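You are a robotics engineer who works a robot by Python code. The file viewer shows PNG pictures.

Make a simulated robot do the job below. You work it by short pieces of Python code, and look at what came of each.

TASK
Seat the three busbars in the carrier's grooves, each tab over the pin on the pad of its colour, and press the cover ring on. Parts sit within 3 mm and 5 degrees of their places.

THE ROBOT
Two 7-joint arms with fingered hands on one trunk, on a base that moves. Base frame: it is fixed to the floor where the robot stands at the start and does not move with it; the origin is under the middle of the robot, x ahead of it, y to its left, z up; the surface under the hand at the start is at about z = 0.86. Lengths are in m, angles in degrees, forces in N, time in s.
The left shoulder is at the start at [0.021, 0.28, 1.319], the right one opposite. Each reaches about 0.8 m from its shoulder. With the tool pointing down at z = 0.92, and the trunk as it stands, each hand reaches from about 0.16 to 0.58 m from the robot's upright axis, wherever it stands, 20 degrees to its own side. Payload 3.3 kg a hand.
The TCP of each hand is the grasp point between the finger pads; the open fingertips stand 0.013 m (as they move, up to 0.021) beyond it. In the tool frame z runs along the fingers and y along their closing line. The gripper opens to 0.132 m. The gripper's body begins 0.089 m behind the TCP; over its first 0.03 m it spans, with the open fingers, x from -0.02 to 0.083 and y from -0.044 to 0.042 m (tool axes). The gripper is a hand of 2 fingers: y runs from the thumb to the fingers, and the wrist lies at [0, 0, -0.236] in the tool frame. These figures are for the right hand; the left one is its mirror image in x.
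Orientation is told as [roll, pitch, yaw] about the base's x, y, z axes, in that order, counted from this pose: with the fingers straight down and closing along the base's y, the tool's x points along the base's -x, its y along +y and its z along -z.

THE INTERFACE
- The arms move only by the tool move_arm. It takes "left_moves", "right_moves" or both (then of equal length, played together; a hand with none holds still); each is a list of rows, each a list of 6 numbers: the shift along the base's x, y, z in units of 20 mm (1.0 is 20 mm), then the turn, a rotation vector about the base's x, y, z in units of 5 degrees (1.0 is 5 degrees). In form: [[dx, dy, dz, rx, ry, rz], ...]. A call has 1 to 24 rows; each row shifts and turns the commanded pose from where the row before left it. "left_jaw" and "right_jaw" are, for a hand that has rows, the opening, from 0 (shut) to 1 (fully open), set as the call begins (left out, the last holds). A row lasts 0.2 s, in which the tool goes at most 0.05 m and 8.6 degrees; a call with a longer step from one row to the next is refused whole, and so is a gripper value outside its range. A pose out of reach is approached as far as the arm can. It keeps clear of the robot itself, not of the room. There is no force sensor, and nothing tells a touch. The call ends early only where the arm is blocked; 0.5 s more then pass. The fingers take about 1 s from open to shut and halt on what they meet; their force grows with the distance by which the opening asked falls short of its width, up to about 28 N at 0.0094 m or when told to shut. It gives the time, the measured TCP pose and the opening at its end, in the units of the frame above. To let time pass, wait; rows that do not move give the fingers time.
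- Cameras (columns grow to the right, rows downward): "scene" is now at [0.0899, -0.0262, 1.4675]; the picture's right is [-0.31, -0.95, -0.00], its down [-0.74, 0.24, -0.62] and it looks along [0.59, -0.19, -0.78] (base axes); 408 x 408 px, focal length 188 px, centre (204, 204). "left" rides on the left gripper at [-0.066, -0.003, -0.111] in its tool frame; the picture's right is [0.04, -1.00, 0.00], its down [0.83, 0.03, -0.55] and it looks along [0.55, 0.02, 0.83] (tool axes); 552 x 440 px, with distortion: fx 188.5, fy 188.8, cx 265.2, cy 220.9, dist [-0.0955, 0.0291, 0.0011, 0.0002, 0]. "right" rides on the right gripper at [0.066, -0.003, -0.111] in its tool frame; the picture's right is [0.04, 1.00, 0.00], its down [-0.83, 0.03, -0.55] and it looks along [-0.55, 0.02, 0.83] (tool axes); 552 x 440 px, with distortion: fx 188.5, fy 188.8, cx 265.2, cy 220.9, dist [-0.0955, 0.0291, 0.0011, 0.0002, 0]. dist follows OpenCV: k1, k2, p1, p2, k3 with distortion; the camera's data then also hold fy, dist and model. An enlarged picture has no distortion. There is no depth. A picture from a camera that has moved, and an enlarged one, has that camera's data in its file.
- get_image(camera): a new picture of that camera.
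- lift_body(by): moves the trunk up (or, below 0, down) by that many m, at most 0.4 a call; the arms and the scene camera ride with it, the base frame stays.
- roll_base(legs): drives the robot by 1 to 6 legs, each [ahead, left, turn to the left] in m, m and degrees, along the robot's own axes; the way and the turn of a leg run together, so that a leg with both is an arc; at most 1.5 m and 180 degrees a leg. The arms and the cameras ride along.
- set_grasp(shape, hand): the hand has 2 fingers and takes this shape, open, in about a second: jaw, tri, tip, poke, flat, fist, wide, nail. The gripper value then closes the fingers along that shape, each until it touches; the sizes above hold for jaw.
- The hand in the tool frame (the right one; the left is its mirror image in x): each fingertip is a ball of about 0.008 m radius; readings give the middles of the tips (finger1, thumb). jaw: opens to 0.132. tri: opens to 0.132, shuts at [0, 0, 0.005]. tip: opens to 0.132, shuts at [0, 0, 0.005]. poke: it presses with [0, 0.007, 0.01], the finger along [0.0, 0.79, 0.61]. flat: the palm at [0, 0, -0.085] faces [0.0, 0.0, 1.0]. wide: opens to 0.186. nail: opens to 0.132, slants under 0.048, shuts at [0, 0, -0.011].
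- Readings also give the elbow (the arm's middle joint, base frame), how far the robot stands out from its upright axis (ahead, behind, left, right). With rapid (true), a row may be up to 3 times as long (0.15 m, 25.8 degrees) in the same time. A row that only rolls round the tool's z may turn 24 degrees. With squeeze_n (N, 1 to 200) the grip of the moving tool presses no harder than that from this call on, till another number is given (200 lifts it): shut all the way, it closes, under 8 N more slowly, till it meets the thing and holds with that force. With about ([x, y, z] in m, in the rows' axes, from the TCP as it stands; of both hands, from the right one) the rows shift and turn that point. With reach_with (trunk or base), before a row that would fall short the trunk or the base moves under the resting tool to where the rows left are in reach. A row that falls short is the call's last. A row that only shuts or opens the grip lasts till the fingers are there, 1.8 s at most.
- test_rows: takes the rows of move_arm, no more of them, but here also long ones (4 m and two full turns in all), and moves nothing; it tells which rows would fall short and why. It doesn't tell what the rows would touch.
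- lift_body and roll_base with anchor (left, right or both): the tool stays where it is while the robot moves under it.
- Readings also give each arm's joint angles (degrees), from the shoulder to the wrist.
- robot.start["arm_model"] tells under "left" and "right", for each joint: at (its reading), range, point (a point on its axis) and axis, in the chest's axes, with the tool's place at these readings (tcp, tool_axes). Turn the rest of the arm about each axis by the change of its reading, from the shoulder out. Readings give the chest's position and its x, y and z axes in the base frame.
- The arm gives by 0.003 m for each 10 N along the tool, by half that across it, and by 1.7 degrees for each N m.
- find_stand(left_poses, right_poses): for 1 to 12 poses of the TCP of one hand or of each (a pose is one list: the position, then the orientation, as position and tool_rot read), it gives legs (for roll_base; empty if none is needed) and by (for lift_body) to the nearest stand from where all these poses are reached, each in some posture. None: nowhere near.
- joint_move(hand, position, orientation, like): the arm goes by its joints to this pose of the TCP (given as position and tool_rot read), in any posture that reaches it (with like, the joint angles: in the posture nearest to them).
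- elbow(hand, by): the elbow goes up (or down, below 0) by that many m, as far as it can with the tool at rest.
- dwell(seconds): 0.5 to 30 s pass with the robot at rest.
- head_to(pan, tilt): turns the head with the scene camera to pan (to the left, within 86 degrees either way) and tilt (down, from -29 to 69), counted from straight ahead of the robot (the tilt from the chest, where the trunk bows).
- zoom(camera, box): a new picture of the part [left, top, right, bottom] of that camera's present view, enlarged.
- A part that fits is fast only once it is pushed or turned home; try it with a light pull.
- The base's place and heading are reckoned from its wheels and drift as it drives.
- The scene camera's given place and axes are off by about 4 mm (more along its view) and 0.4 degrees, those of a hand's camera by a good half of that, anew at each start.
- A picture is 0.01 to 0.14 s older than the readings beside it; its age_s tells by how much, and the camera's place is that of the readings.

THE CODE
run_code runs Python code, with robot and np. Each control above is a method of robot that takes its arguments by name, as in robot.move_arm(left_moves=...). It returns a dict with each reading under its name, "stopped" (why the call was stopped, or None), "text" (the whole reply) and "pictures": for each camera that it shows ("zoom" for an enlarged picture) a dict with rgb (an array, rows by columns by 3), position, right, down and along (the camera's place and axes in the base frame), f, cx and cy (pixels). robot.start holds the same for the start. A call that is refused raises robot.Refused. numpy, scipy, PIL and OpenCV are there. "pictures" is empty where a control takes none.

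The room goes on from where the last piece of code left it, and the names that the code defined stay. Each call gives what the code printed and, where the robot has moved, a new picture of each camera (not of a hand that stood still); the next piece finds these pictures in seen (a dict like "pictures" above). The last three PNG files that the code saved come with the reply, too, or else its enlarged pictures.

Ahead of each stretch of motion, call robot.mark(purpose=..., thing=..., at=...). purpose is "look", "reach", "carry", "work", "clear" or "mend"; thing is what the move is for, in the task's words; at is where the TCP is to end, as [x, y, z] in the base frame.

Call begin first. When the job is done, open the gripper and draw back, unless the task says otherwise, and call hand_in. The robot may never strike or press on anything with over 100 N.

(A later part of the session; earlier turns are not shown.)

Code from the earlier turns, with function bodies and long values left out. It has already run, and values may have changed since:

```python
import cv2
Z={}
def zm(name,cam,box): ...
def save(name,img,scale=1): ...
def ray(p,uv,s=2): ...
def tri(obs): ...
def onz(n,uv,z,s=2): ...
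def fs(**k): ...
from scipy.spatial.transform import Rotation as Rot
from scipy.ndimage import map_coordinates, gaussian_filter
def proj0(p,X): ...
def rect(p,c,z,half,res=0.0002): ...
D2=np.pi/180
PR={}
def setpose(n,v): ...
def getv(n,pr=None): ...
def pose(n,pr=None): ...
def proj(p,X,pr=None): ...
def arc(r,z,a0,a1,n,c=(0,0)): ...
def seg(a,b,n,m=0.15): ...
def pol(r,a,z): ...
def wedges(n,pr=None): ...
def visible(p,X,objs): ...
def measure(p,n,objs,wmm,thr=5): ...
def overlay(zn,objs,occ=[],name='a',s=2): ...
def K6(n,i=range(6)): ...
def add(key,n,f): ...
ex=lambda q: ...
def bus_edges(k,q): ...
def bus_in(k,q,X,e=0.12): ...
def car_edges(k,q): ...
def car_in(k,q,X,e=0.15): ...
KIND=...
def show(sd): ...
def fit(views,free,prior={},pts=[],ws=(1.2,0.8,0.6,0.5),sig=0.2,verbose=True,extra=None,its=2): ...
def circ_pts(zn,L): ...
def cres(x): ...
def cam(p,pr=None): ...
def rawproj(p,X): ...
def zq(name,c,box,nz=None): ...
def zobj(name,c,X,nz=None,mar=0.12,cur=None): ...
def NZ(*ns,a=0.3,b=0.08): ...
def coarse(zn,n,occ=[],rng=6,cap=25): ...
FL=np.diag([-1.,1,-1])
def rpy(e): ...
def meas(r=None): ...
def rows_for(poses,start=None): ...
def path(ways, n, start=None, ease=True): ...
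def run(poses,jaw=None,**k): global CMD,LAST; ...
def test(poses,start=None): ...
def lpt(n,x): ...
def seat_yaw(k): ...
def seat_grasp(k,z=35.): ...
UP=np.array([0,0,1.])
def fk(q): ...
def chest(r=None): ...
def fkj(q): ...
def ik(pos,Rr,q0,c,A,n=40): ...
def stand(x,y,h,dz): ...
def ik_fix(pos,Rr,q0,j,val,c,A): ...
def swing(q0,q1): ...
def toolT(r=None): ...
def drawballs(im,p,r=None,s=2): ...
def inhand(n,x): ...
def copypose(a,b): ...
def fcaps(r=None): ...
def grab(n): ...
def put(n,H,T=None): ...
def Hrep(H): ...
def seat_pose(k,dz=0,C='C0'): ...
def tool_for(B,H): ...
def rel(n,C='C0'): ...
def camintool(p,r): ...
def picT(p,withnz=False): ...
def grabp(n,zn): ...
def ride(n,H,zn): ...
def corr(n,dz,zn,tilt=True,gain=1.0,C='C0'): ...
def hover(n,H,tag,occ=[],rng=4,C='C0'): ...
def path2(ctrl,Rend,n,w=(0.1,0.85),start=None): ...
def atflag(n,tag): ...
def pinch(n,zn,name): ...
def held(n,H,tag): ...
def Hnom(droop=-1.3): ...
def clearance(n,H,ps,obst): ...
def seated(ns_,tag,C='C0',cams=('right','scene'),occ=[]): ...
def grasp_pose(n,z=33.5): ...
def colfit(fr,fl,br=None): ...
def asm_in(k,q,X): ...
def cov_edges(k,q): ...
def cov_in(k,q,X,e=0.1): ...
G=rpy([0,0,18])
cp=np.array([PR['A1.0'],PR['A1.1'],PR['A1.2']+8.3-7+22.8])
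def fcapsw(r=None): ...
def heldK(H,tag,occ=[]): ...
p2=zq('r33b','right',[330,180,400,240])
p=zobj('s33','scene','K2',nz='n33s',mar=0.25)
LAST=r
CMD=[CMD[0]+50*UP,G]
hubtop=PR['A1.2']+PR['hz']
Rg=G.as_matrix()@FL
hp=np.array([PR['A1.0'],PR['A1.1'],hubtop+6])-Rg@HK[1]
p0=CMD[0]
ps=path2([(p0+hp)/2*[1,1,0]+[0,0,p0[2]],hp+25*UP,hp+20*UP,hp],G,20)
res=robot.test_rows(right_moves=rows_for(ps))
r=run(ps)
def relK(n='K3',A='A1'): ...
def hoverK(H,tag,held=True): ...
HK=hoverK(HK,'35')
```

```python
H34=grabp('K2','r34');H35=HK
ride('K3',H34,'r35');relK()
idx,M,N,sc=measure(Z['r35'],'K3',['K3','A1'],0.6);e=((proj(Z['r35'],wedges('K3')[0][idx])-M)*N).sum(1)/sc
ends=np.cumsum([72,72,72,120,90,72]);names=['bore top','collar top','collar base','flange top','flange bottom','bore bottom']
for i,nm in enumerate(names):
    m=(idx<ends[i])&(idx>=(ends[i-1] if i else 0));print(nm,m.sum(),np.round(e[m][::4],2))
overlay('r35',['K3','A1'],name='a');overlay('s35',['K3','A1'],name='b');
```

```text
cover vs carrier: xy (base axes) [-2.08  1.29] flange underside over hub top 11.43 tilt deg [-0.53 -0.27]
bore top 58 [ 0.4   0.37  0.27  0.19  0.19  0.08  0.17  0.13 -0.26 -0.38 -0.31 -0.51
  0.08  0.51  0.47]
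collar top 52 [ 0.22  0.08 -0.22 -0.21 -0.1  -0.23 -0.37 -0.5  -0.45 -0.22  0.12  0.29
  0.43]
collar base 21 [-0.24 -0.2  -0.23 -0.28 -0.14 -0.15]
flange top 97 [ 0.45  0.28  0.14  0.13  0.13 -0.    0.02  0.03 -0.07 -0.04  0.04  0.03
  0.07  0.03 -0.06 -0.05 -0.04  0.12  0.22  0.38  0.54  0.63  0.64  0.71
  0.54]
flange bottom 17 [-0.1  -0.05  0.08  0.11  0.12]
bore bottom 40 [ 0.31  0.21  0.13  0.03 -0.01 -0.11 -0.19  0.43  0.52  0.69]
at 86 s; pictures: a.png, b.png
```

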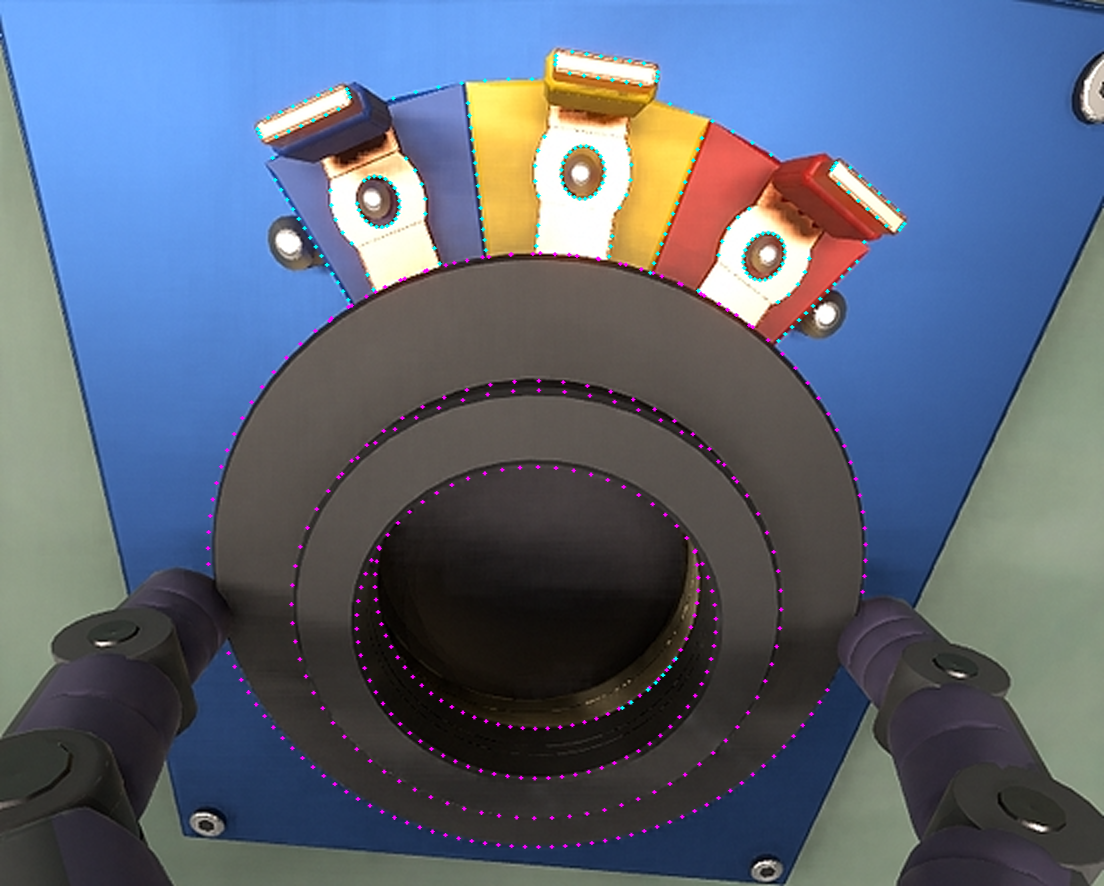

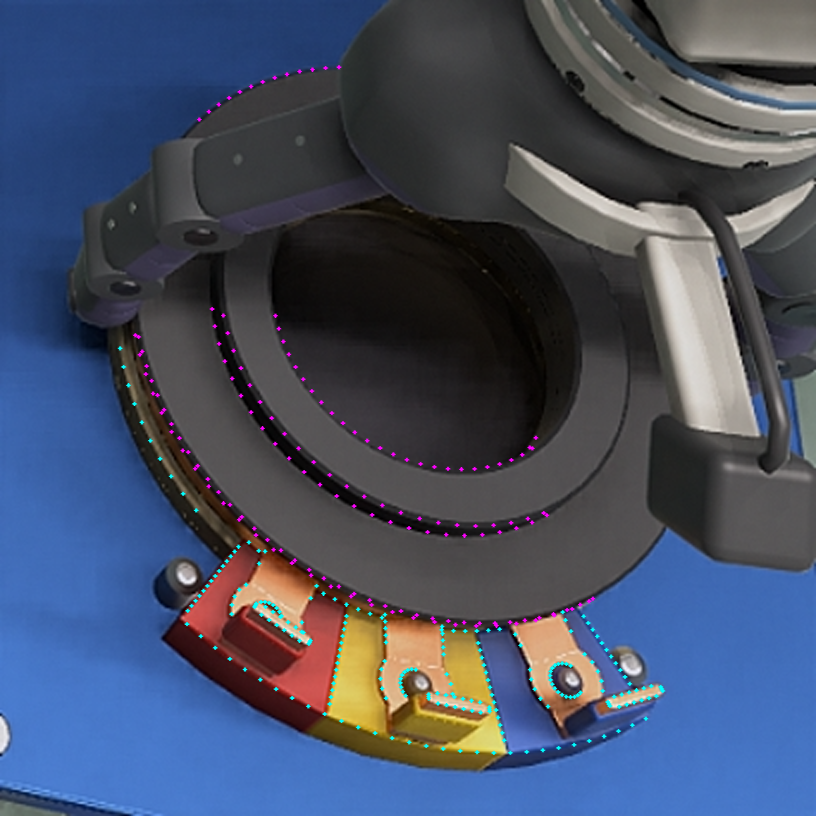

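```python
def corrK(zn,gap,tilt=True):
    Rn,tn=pose('K3');Ra,ta=pose('A1');ts=ta+(PR['hz']-PR['cfb']+gap)*UP
    rv=np.cross(Rn[:,2],UP) if tilt else np.zeros(3);M=Rot.from_rotvec(rv).as_matrix()
    R,t=picT(Z[zn],True);d=M@(t-tn)+ts-t;print('correction',np.round(d,2),np.round(rv/D2,2))
    return CMD[0]+d,Rot.from_rotvec(rv)*CMD[1]
HK=H35;ride('K3',HK,'r35')
q,Q=corrK('r35',8.5)
r=run(path([(q,Q)],3))
HK=hoverK(HK,'36')
```

```text
correction [ 2.29 -1.33 -2.12] [-0.95  0.85  0.  ]
t 87.3 stopped None pos [ 551.4 -377.3  904.8] rot [-0.6, 1.5, 18.1] err [-1.7 -1.  -1.3] [-0.08  0.39  0.11] w 0.1168 tips [[-0.0004, 0.0662, 0.0041], [0.0004, -0.0671, 0.0051]] J [67.4, 57.0, -103.9, 128.3, -71.0, -28.6, 92.9]
r36f shift [-0.2  0.2] 23.8; s36 shift [0.8 0. ] 22.2;   r36 K3 n=293 med=0.06
 cover vs carrier: xy (base axes) [-0.49  0.17] flange underside over hub top 8.47 tilt deg [ 0.28 -0.18]
  r36 K3 n=294 med=0.07; r36 A1 n=238 med=0.07; r36f A1 n=237 med=0.05; s36 K3 n=145 med=0.18; s36 A1 n=259 med=0.12
 cover vs carrier: xy (base axes) [-0.48  0.2 ] flange underside over hub top 8.48 tilt deg [ 0.12 -0.25]
 in hand [ 0.48 -0.41 12.9 ] [ 1.4  -0.73] tool [-2.4   1.15 -1.62]
at 87 s; pictures: scene, a.png, b.png, c.png
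```

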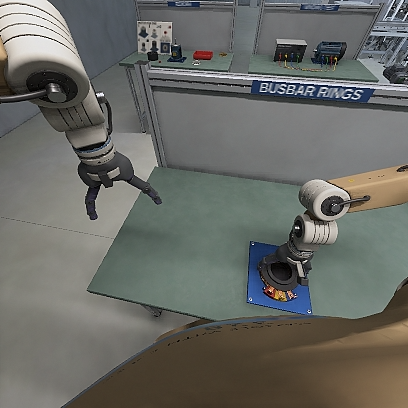

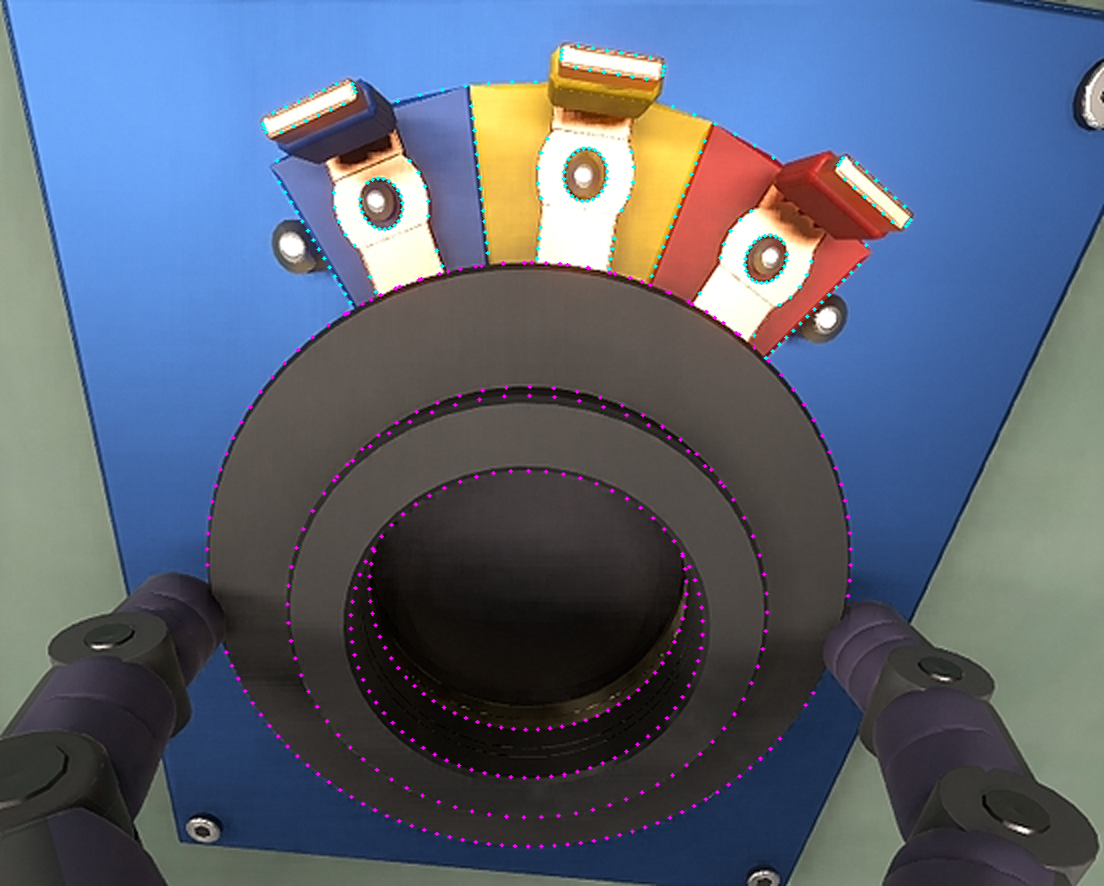

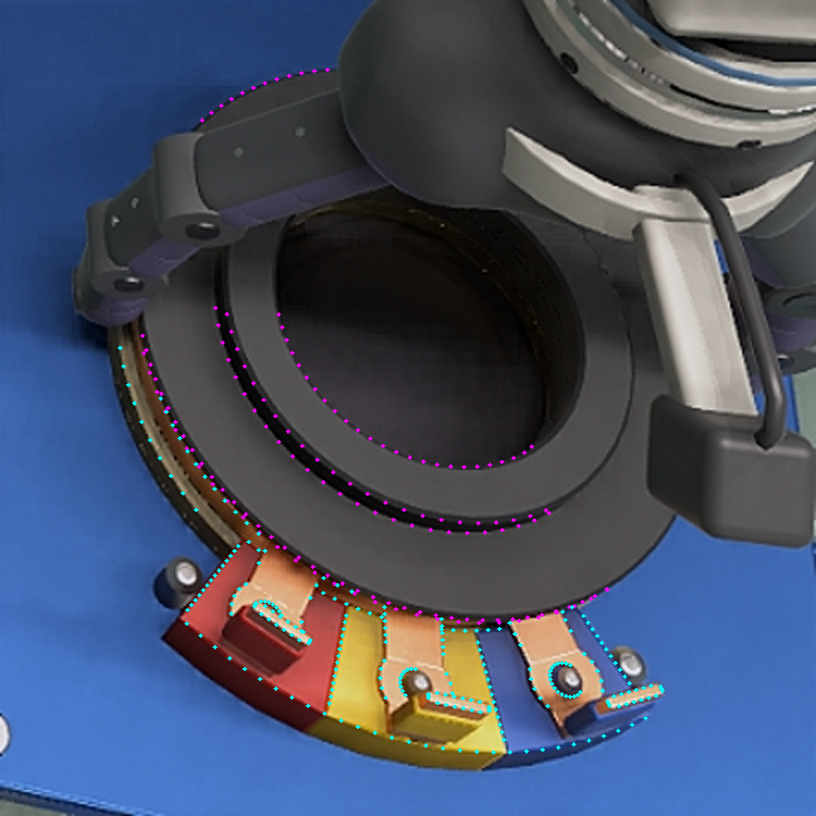

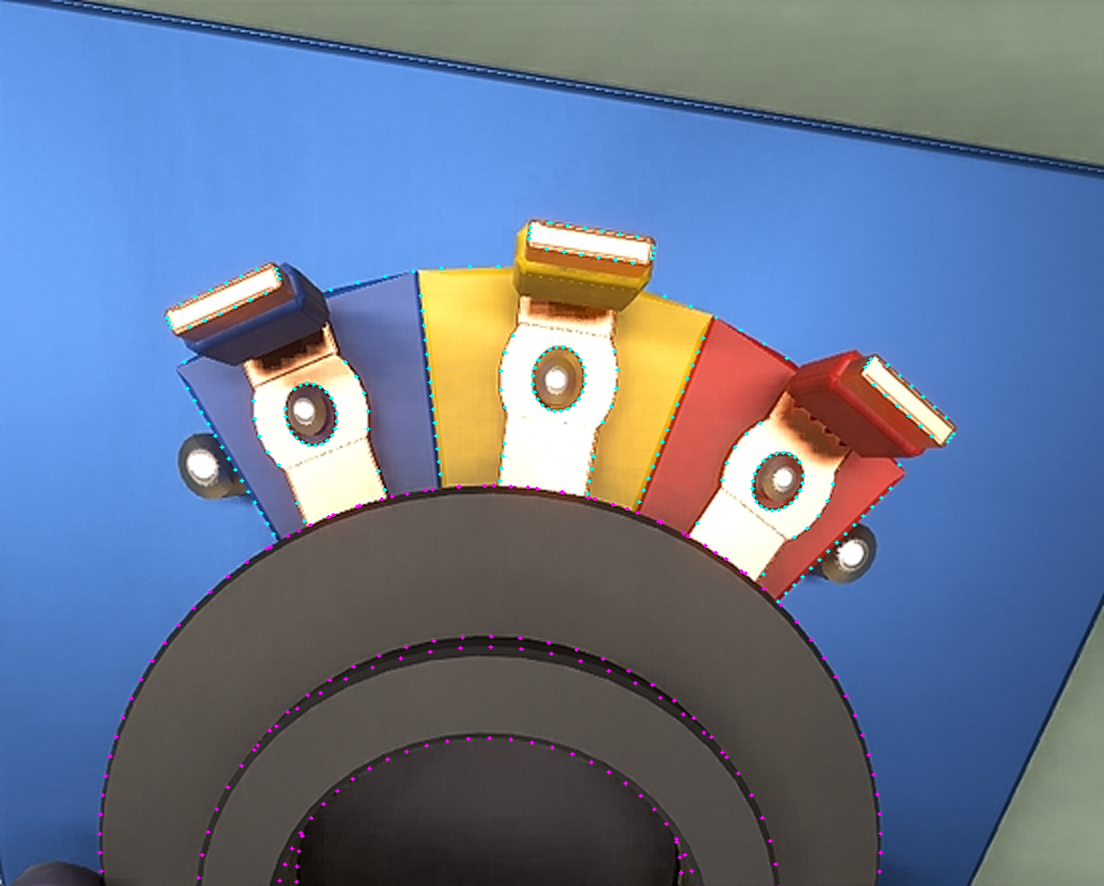

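```python
q,Q=corrK('r36',0.5,tilt=False)
r=run([(q+7.3*UP,Q)]+path([(q,Q)],5,start=(q+7.3*UP,Q)))
HK=hoverK(HK,'37')
```

```text
correction [ 0.48 -0.2  -7.98] [0. 0. 0.]
t 89.0 stopped None pos [ 552.4 -377.1  898.4] rot [-0.7, 1.5, 18.1] err [-1.2 -0.6  0.3] [-0.18  0.36  0.11] w 0.1152 tips [[0.0008, 0.0654, 0.0056], [0.0002, -0.065, 0.005]] J [66.3, 56.7, -104.1, 127.0, -69.9, -29.3, 91.5]
r37f shift [-0.5 -1. ] 21.7; s37 shift [0.8 0. ] 23.1;   r37 K3 n=293 med=0.07
 cover vs carrier: xy (base axes) [-0.16 -0.  ] flange underside over hub top 1.37 tilt deg [ 0.23 -0.82]
  r37 K3 n=293 med=0.07; r37 A1 n=236 med=0.06; r37f A1 n=235 med=0.06; s37 K3 n=134 med=0.17; s37 A1 n=235 med=0.10
 cover vs carrier: xy (base axes) [-0.14  0.02] flange underside over hub top 1.31 tilt deg [ 0.19 -0.88]
 in hand [ 0.18 -0.34 13.33] [ 1.5  -1.42] tool [-2.8   1.03 -0.37]
at 89 s; pictures: scene, right, a.png, b.png, c.png
```

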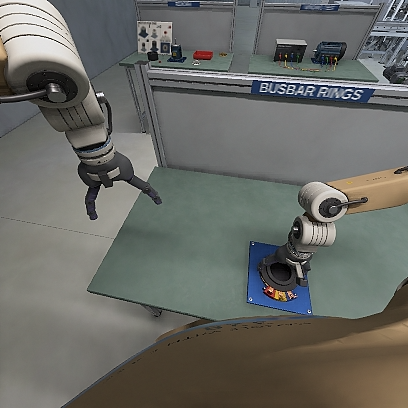

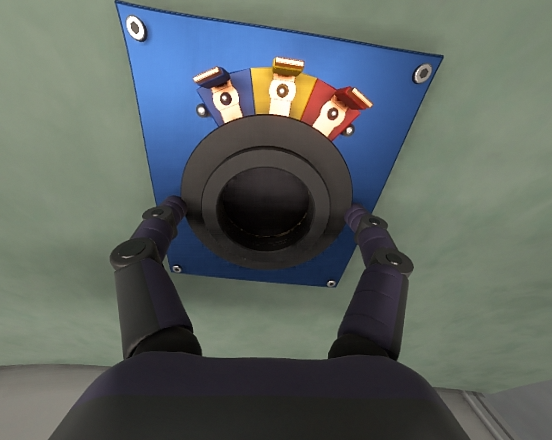

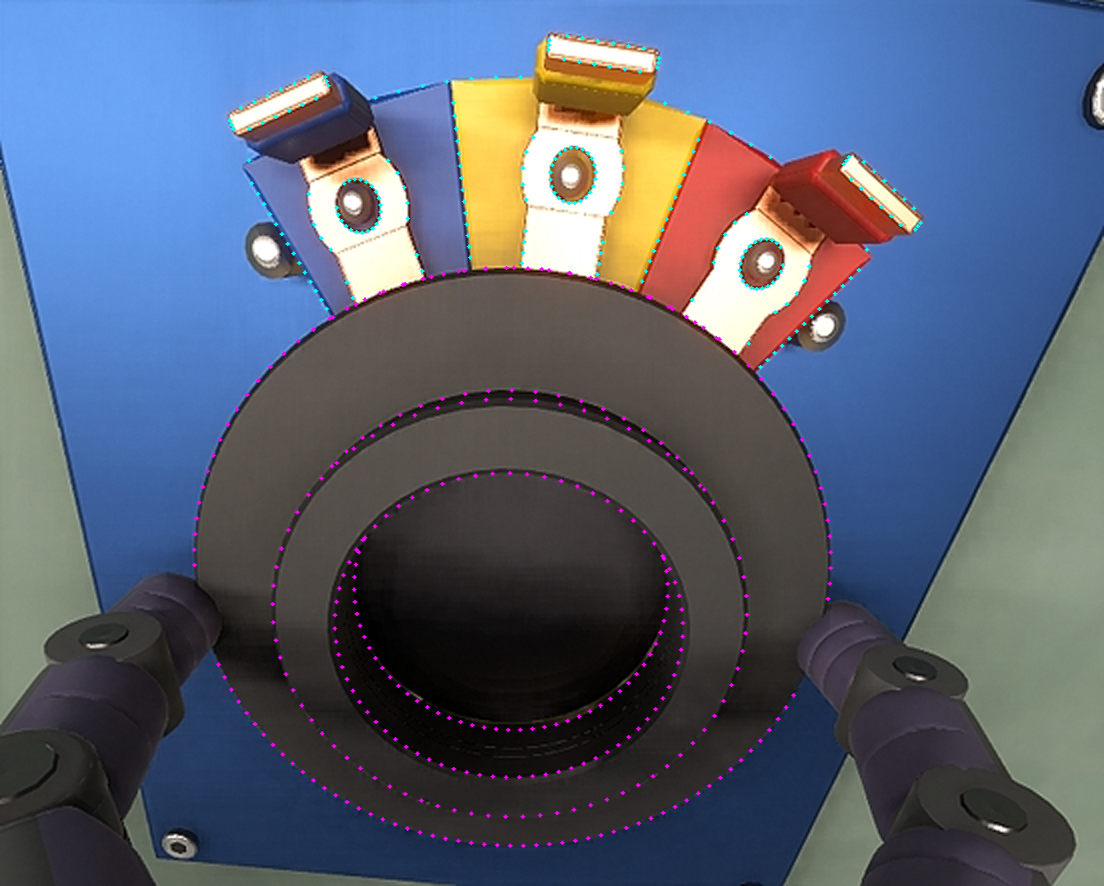

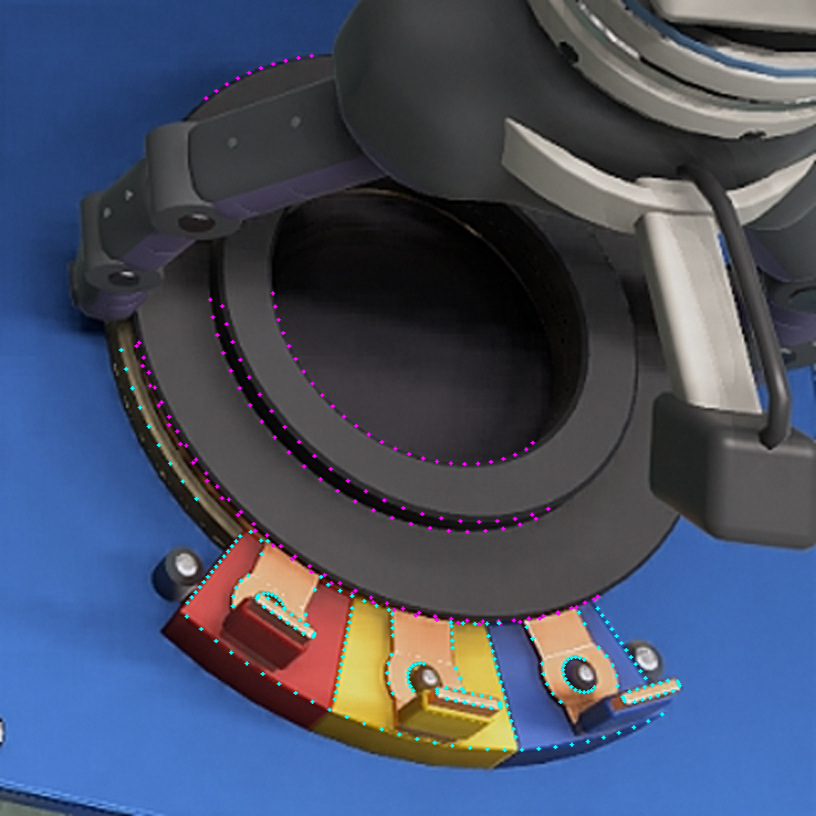

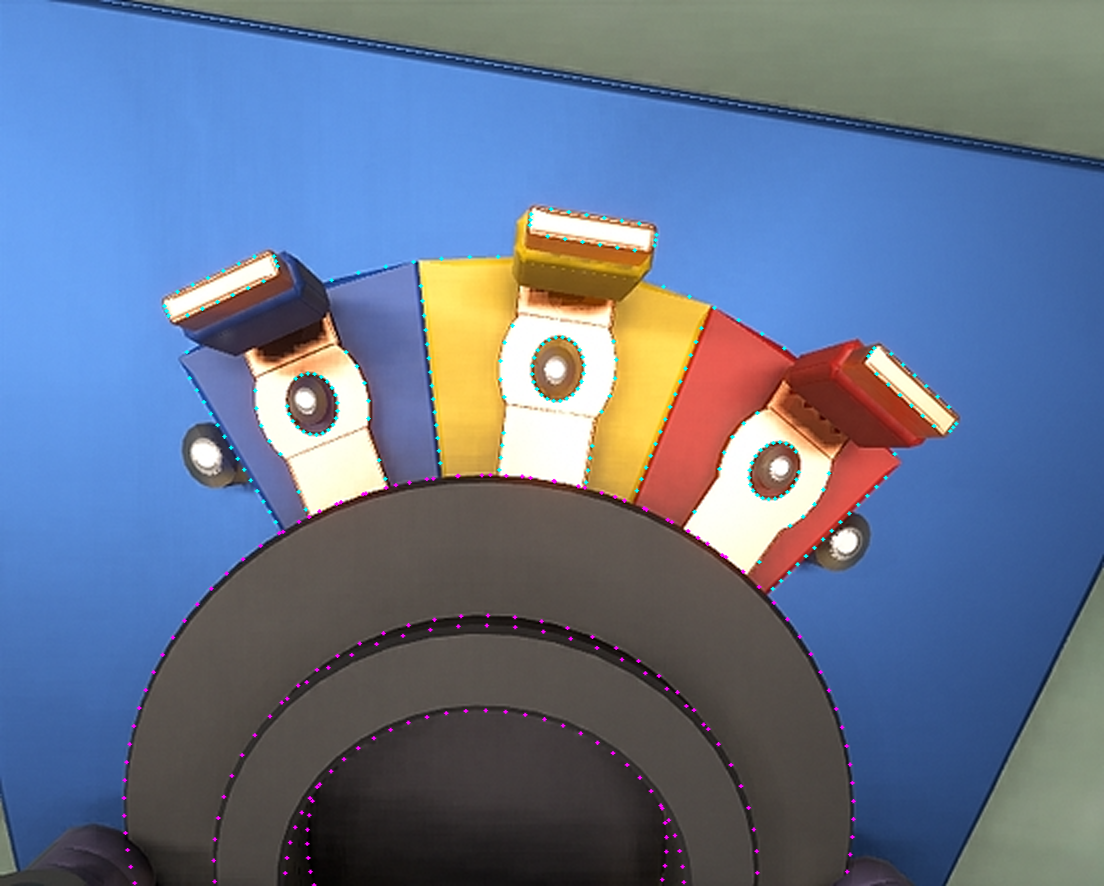

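```python
off=picT(Z['r37'],True)[1]-CMD[0]
ctop=PR['A1.2']+PR['hz']-PR['cfb']+PR['cz']
touch=np.array([PR['A1.0'],PR['A1.1'],ctop+12.0])-off;print(touch,CMD[0])
robot.mark(purpose='reach',thing='cover ring',at=(touch/1000).tolist())
p0,R0=CMD
r=run([(p0,R0)]+path([(p0+12*UP,R0),(touch+9*UP,G)],4),jaw=0.98,squeeze_n=200)
r=run([(touch+9*UP,G),(touch+8.5*UP,G),(touch+7*UP,G),(touch+5*UP,G),(touch+4*UP,G)],jaw=0.445)
def fcapsw(r=None):
    r=r or LAST;R,p=toolT(r);out=[]
    for tip,s in zip(np.array(r['right_fingertips'])*1000,(1,-1)):
        w=np.clip((70-abs(tip[1]))/60,0,1);j=tip+[0,s*16*w,-22+4*w];k=np.array([0,s*(42+12*(1-w)),-40.]);b=np.array([0,s*32,-90.])
        out+=[(R@tip+p,R@j+p,11),(R@(j+[5,0,0])+p,R@(j-[5,0,0])+p,13.),(R@j+p,R@k+p,13.),(R@(k+[5,0,0])+p,R@(k-[5,0,0])+p,15.),(R@k+p,R@b+p,15.)]
    out.append((p+R@[0,0,-115.],p+R@[0,0,-400.],45.))
    return out
PR['K3.3']=PR['K3.4']=0
HK=hoverK(HK,'38',held=False)
```

```text
[ 553.35994046 -377.09326075  912.97618246] [ 553.55975678 -376.47948765  898.10632988]
t 90.9 stopped None pos [ 552.2 -376.5  921.7] rot [0.0, 0.1, 18.0] err [-1.2  0.6 -0.3] [-0.03  0.1   0.  ] w 0.1304 tips [[-0.0001, 0.0724, 0.0051], [0.0003, -0.0739, 0.0057]] J [69.3, 58.0, -103.1, 132.6, -73.9, -28.9, 96.9]
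t 93.8 stopped None pos [ 552.8 -378.1  916.9] rot [-0.1, 0.1, 18.1] err [-0.6 -1.  -0.1] [-0.13  0.06  0.1 ] w 0.0586 tips [[0.0, 0.0362, 0.0055], [-0.0006, -0.0377, 0.0048]] J [68.4, 57.9, -103.2, 131.6, -73.0, -29.4, 95.6]
r38f shift [-0.5  1.2] 22.5; s38 shift [1. 0.] 22.8;   r38 K3 n=260 med=0.07
 cover vs carrier: xy (base axes) [-0.1  -0.03] flange underside over hub top 0.73 tilt deg [ 0.15 -0.07]
  r38 K3 n=260 med=0.08; r38 A1 n=241 med=0.07; r38f A1 n=240 med=0.06; s38 K3 n=193 med=0.16; s38 A1 n=244 med=0.09
 cover vs carrier: xy (base axes) [-0.07 -0.  ] flange underside over hub top 0.79 tilt deg [-0.07 -0.04]
 in hand [ 0.52  0.09 31.5 ] [ 0.22 -0.04] tool [-2.27  1.14 -1.58]
at 94 s; pictures: scene, right, a.png, b.png, c.png
```

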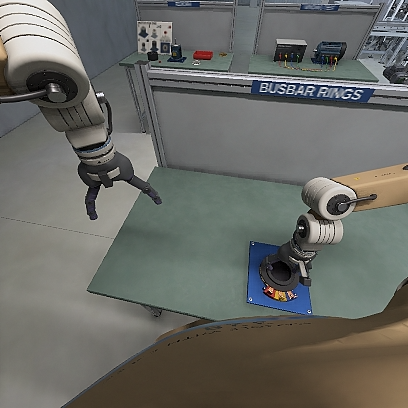

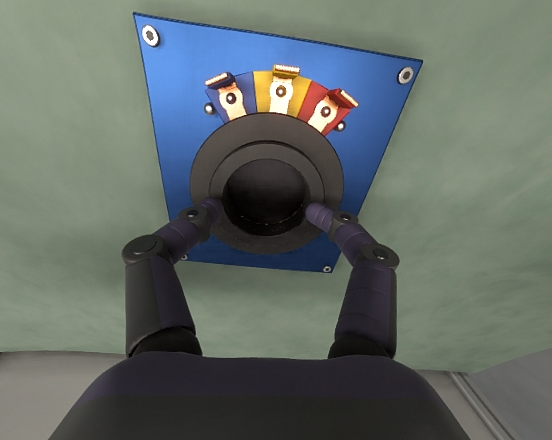

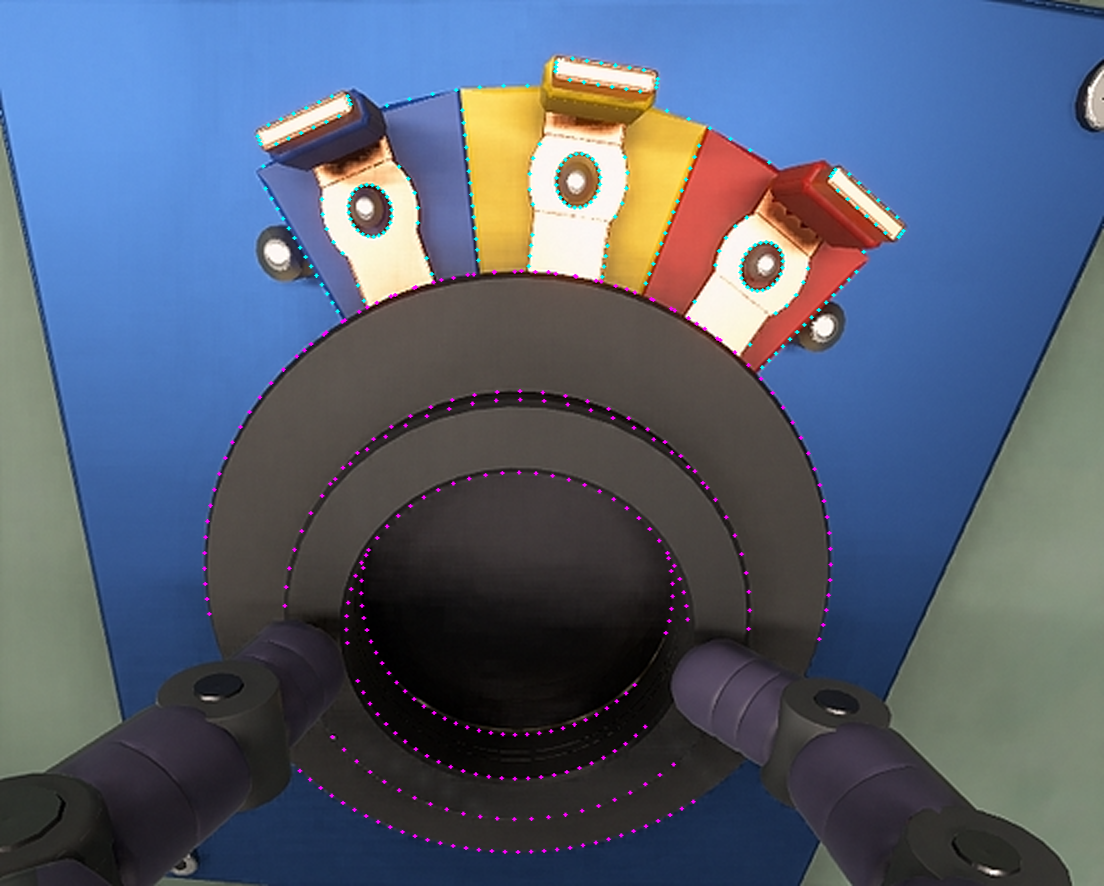

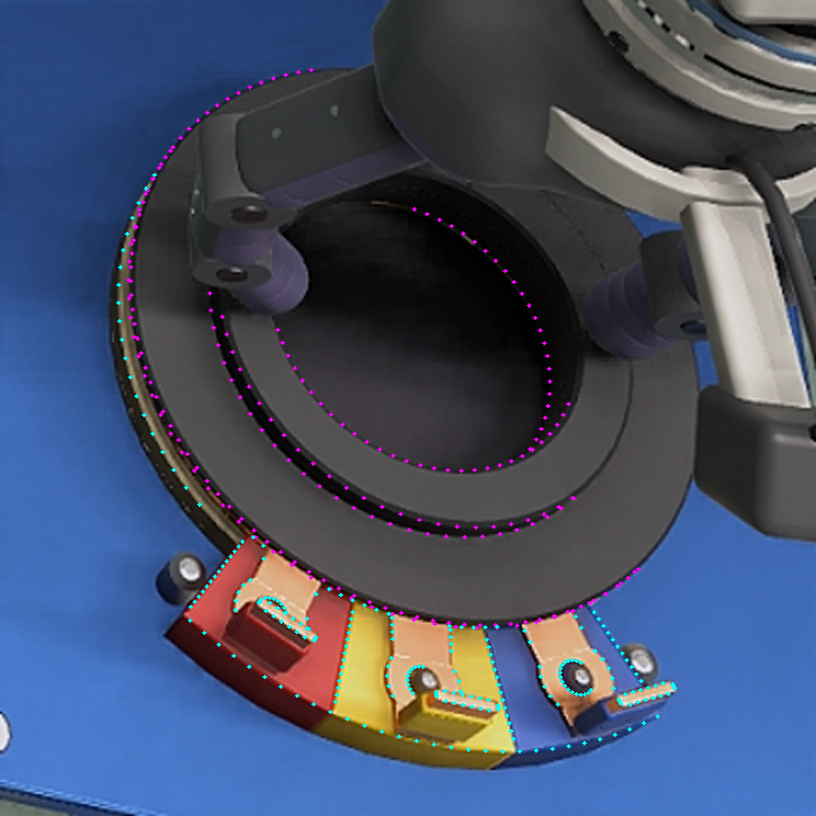

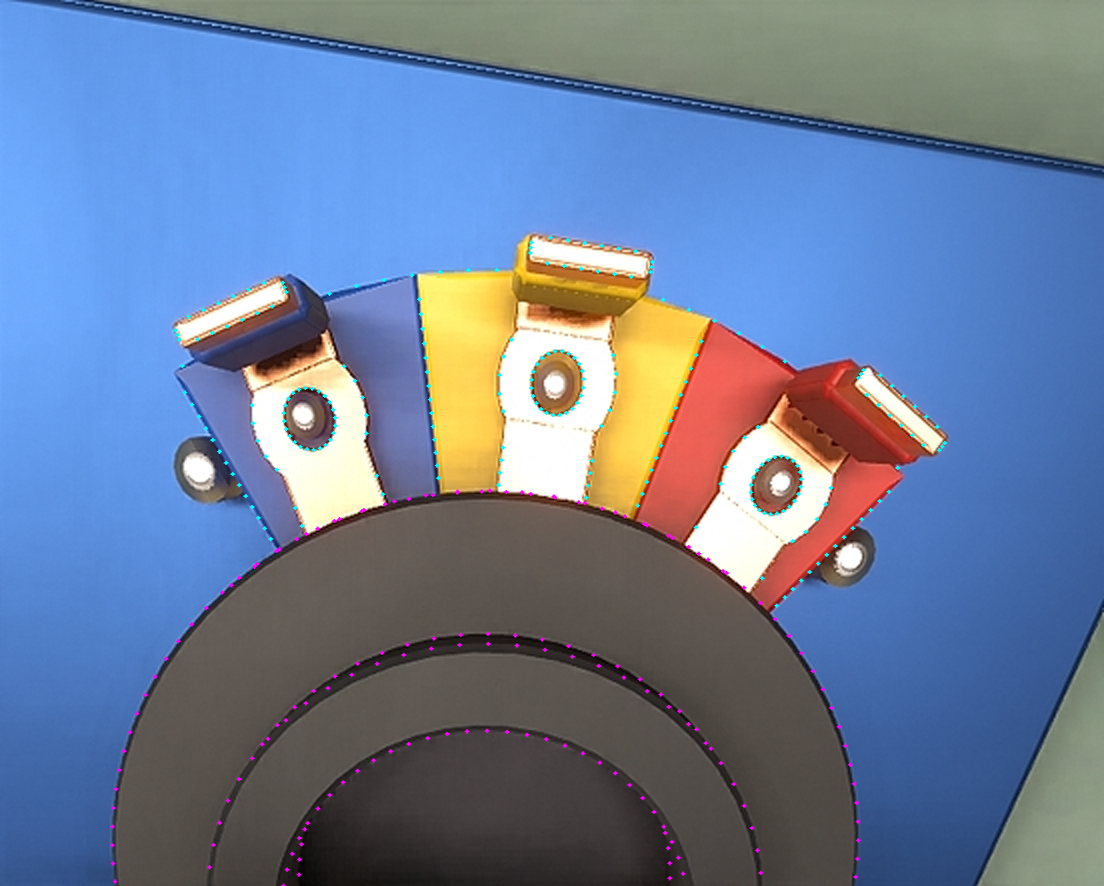

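```python
P0=CMD[0].copy()
robot.mark(purpose='work',thing='cover ring',at=((P0-4*UP)/1000).tolist())
r=run(path([(P0-11*UP,G)],6)+[(P0-11*UP,G)])
print('force about',round((meas()[0][2]-CMD[0][2])/0.3),'N')
HK=hoverK(HK,'39',held=False)
```

```text
t 95.7 stopped None pos [ 552.3 -375.9  915. ] rot [0.2, 0.1, 18.1] err [-1.1  1.2  9. ] [0.16 0.16 0.1 ] w 0.0593 tips [[0.0005, 0.0367, 0.004], [-0.0001, -0.0389, 0.0034]] J [67.7, 58.2, -103.0, 130.9, -72.1, -29.8, 94.2]
force about 30 N
r39f shift [-0.5 -1.2] 20.8; s39 shift [0.8 0. ] 23.0;   r39 K3 n=267 med=0.07
 cover vs carrier: xy (base axes) [0.05 0.05] flange underside over hub top 1.01 tilt deg [ 0.01 -0.01]
  r39 K3 n=266 med=0.07; r39 A1 n=241 med=0.07; r39f A1 n=240 med=0.06; s39 K3 n=191 med=0.19; s39 A1 n=247 med=0.10
 cover vs carrier: xy (base axes) [0.07 0.07] flange underside over hub top 0.91 tilt deg [-0.06 -0.03]
 in hand [ 0.69 -0.88 29.34] [0.01 0.23] tool [-2.33  2.03  7.39]
at 96 s; pictures: scene, a.png, b.png, c.png
```

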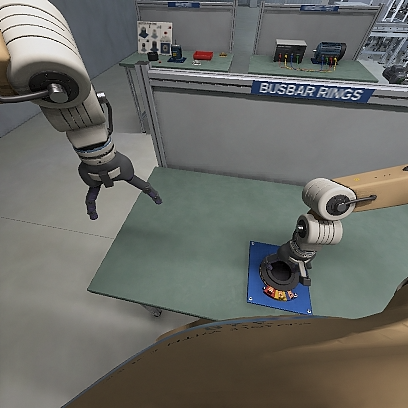

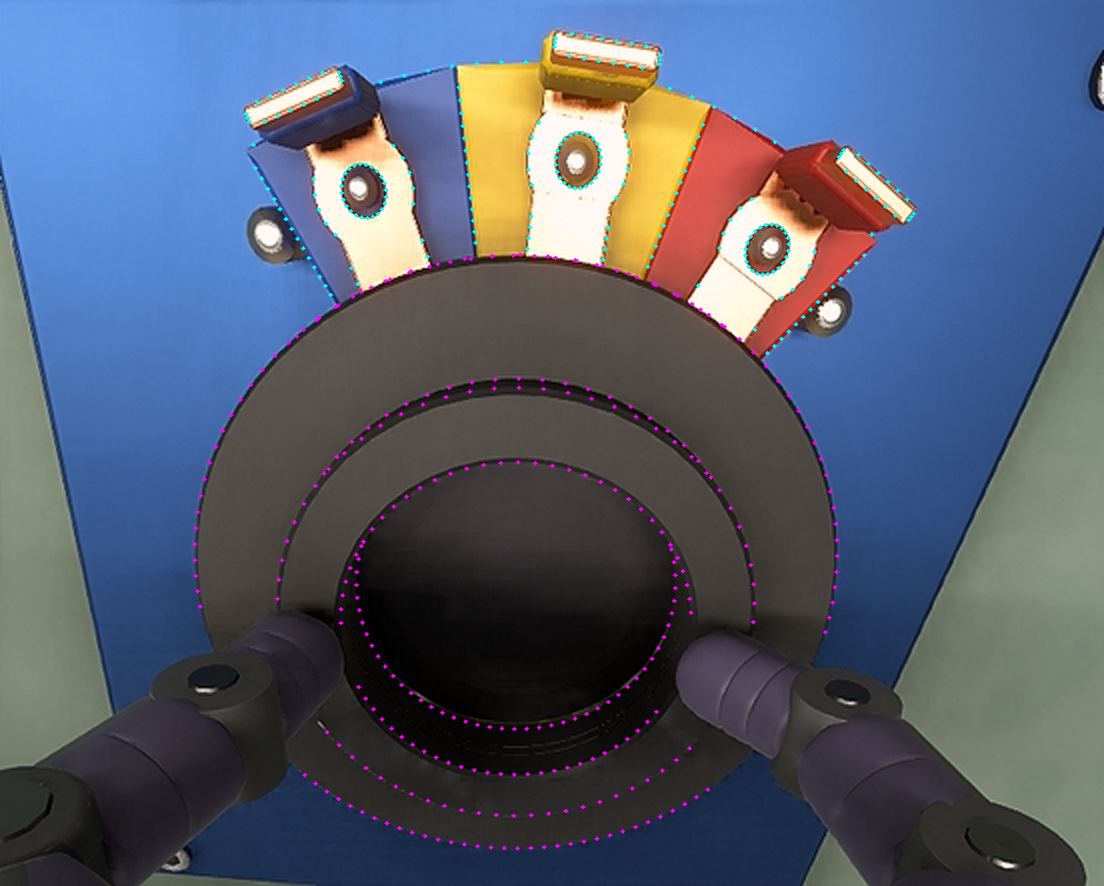

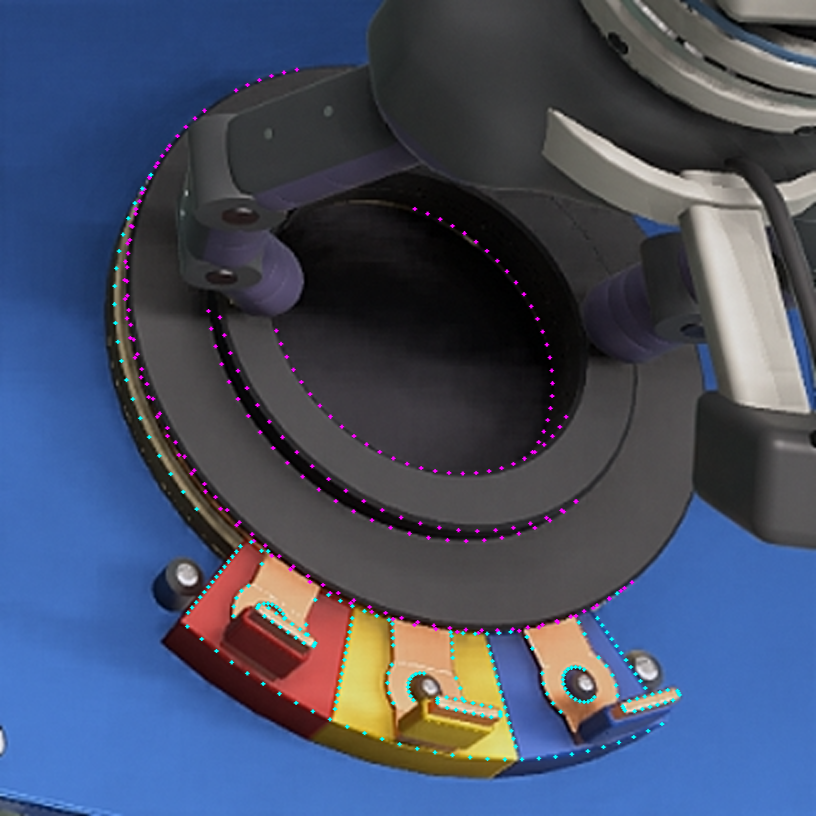

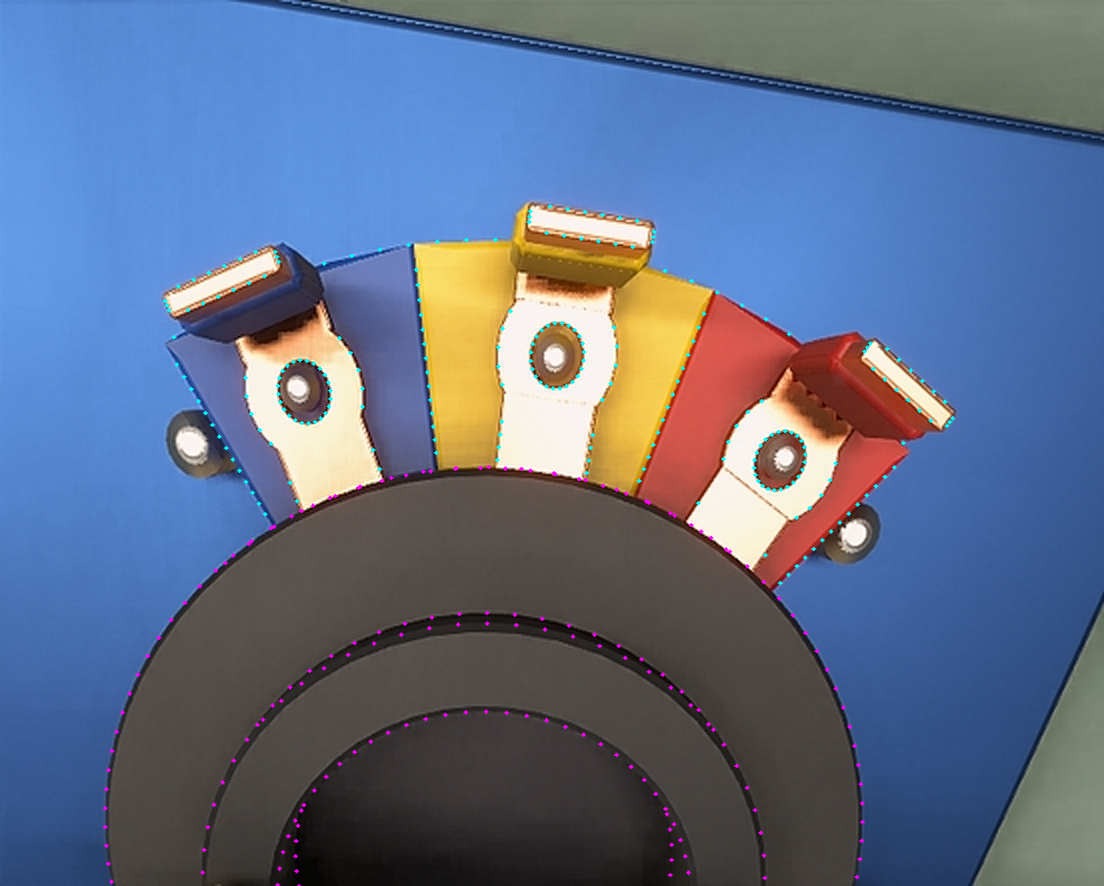

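```python
def hub_edges(k,q):
    E=[arc(q['hti'],q['htz'],0,357,120),arc(q['hto'],q['htz'],0,357,120)]
    return np.concatenate([e[0] for e in E]),np.concatenate([e[1] for e in E])
KIND['H']=(hub_edges,lambda k,q,X:np.zeros(X.shape[:-1],bool))
# radial brightness profiles across the hub's top, on the side near to and far from the camera
import matplotlib;matplotlib.use('Agg');import matplotlib.pyplot as plt
PRk=dict(PR)
fig,ax=plt.subplots(2,2,figsize=(13,9))
for a_,zn in zip(ax.ravel(),('r8','r15','r21','r2C0')):
    p=Z[zn];R,o=cam(p);Rc,tc=pose('C0');oc=Rc.T@(o-tc);az=np.degrees(np.arctan2(oc[1],oc[0]))
    for nm,ang in(('near',az),('far',az+180),('side',az+90)):
        rr=np.arange(33,43,0.05);I=0
        for da in np.linspace(-4,4,9):
            X=np.array([pol(r_,ang+da,PR['hz']) for r_ in rr])@Rc.T+tc;uv=proj(p,X)-.5
            I=I+map_coordinates(p['rgb'].astype(float).mean(2),[uv[:,1],uv[:,0]],order=1)/9
        rho=np.hypot(oc[0],oc[1]);sl={'near':(38-rho),'far':(38+rho),'side':38}[nm]/(oc[2]-PR['hz'])
        a_.plot(rr,I,label=f'{nm} dr/dz={sl:.2f}')
    a_.legend();a_.grid();a_.set_title(zn);a_.set_xticks(np.arange(33,43.1,1))
plt.tight_layout();plt.savefig('a.png',dpi=80)
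```

```text
Traceback (most recent call last):
  File "code77", line 7, in <module>
    import matplotlib;matplotlib.use('Agg');import matplotlib.pyplot as plt
    ^^^^^^^^^^^^^^^^^
ModuleNotFoundError: No module named 'matplotlib'
at 96 s; pictures: none, as the robot has not moved
```

```python
im=np.full((1000,1100,3),255,np.uint8)
for j,zn in enumerate(('r8','r15','r21','r2C0')):
    p=Z[zn];R,o=cam(p);Rc,tc=pose('C0');oc=Rc.T@(o-tc);az=np.degrees(np.arctan2(oc[1],oc[0]));y0_=245*(j+1)
    for r_ in range(33,44):
        x=int(50+(r_-33)*100);cv2.line(im,(x,y0_-230),(x,y0_),(210,210,210),1);cv2.putText(im,str(r_),(x-10,y0_+8),0,.45,(0,0,0))
    for i,(nm,ang,col) in enumerate((('near',az,(255,0,0)),('far',az+180,(0,0,255)),('side',az-90,(0,150,0)))):
        rr=np.arange(33,43,0.05);I=0
        for da in np.linspace(-3,3,9):
            X=np.array([pol(r_,ang+da,PR['hz']) for r_ in rr])@Rc.T+tc;uv=proj(p,X)-.5
            I=I+map_coordinates(p['rgb'].astype(float).mean(2),[uv[:,1],uv[:,0]],order=1)/9
        rho=np.hypot(oc[0],oc[1]);sl={'near':(38-rho),'far':(38+rho),'side':38}[nm]/(oc[2]-PR['hz'])
        cv2.polylines(im,[np.stack([50+(rr-33)*100,y0_-I*0.9],1).astype(np.int32)],False,col,2)
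        cv2.putText(im,f'{zn} {nm} dr/dz={sl:.2f}',(5,y0_-215+16*i),0,.45,col)
save('a',im)
# rectified close-up of the far side of the hub
p=Z['r21'];save('b',cv2.resize(p['rgb'][130:260,90:250],None,fx=7,fy=7,interpolation=cv2.INTER_CUBIC))
p=Z['r8'];save('c',cv2.resize(p['rgb'][290:400,170:330],None,fx=7,fy=7,interpolation=cv2.INTER_CUBIC))
```

```text
at 96 s; pictures: a.png, b.png, c.png
```

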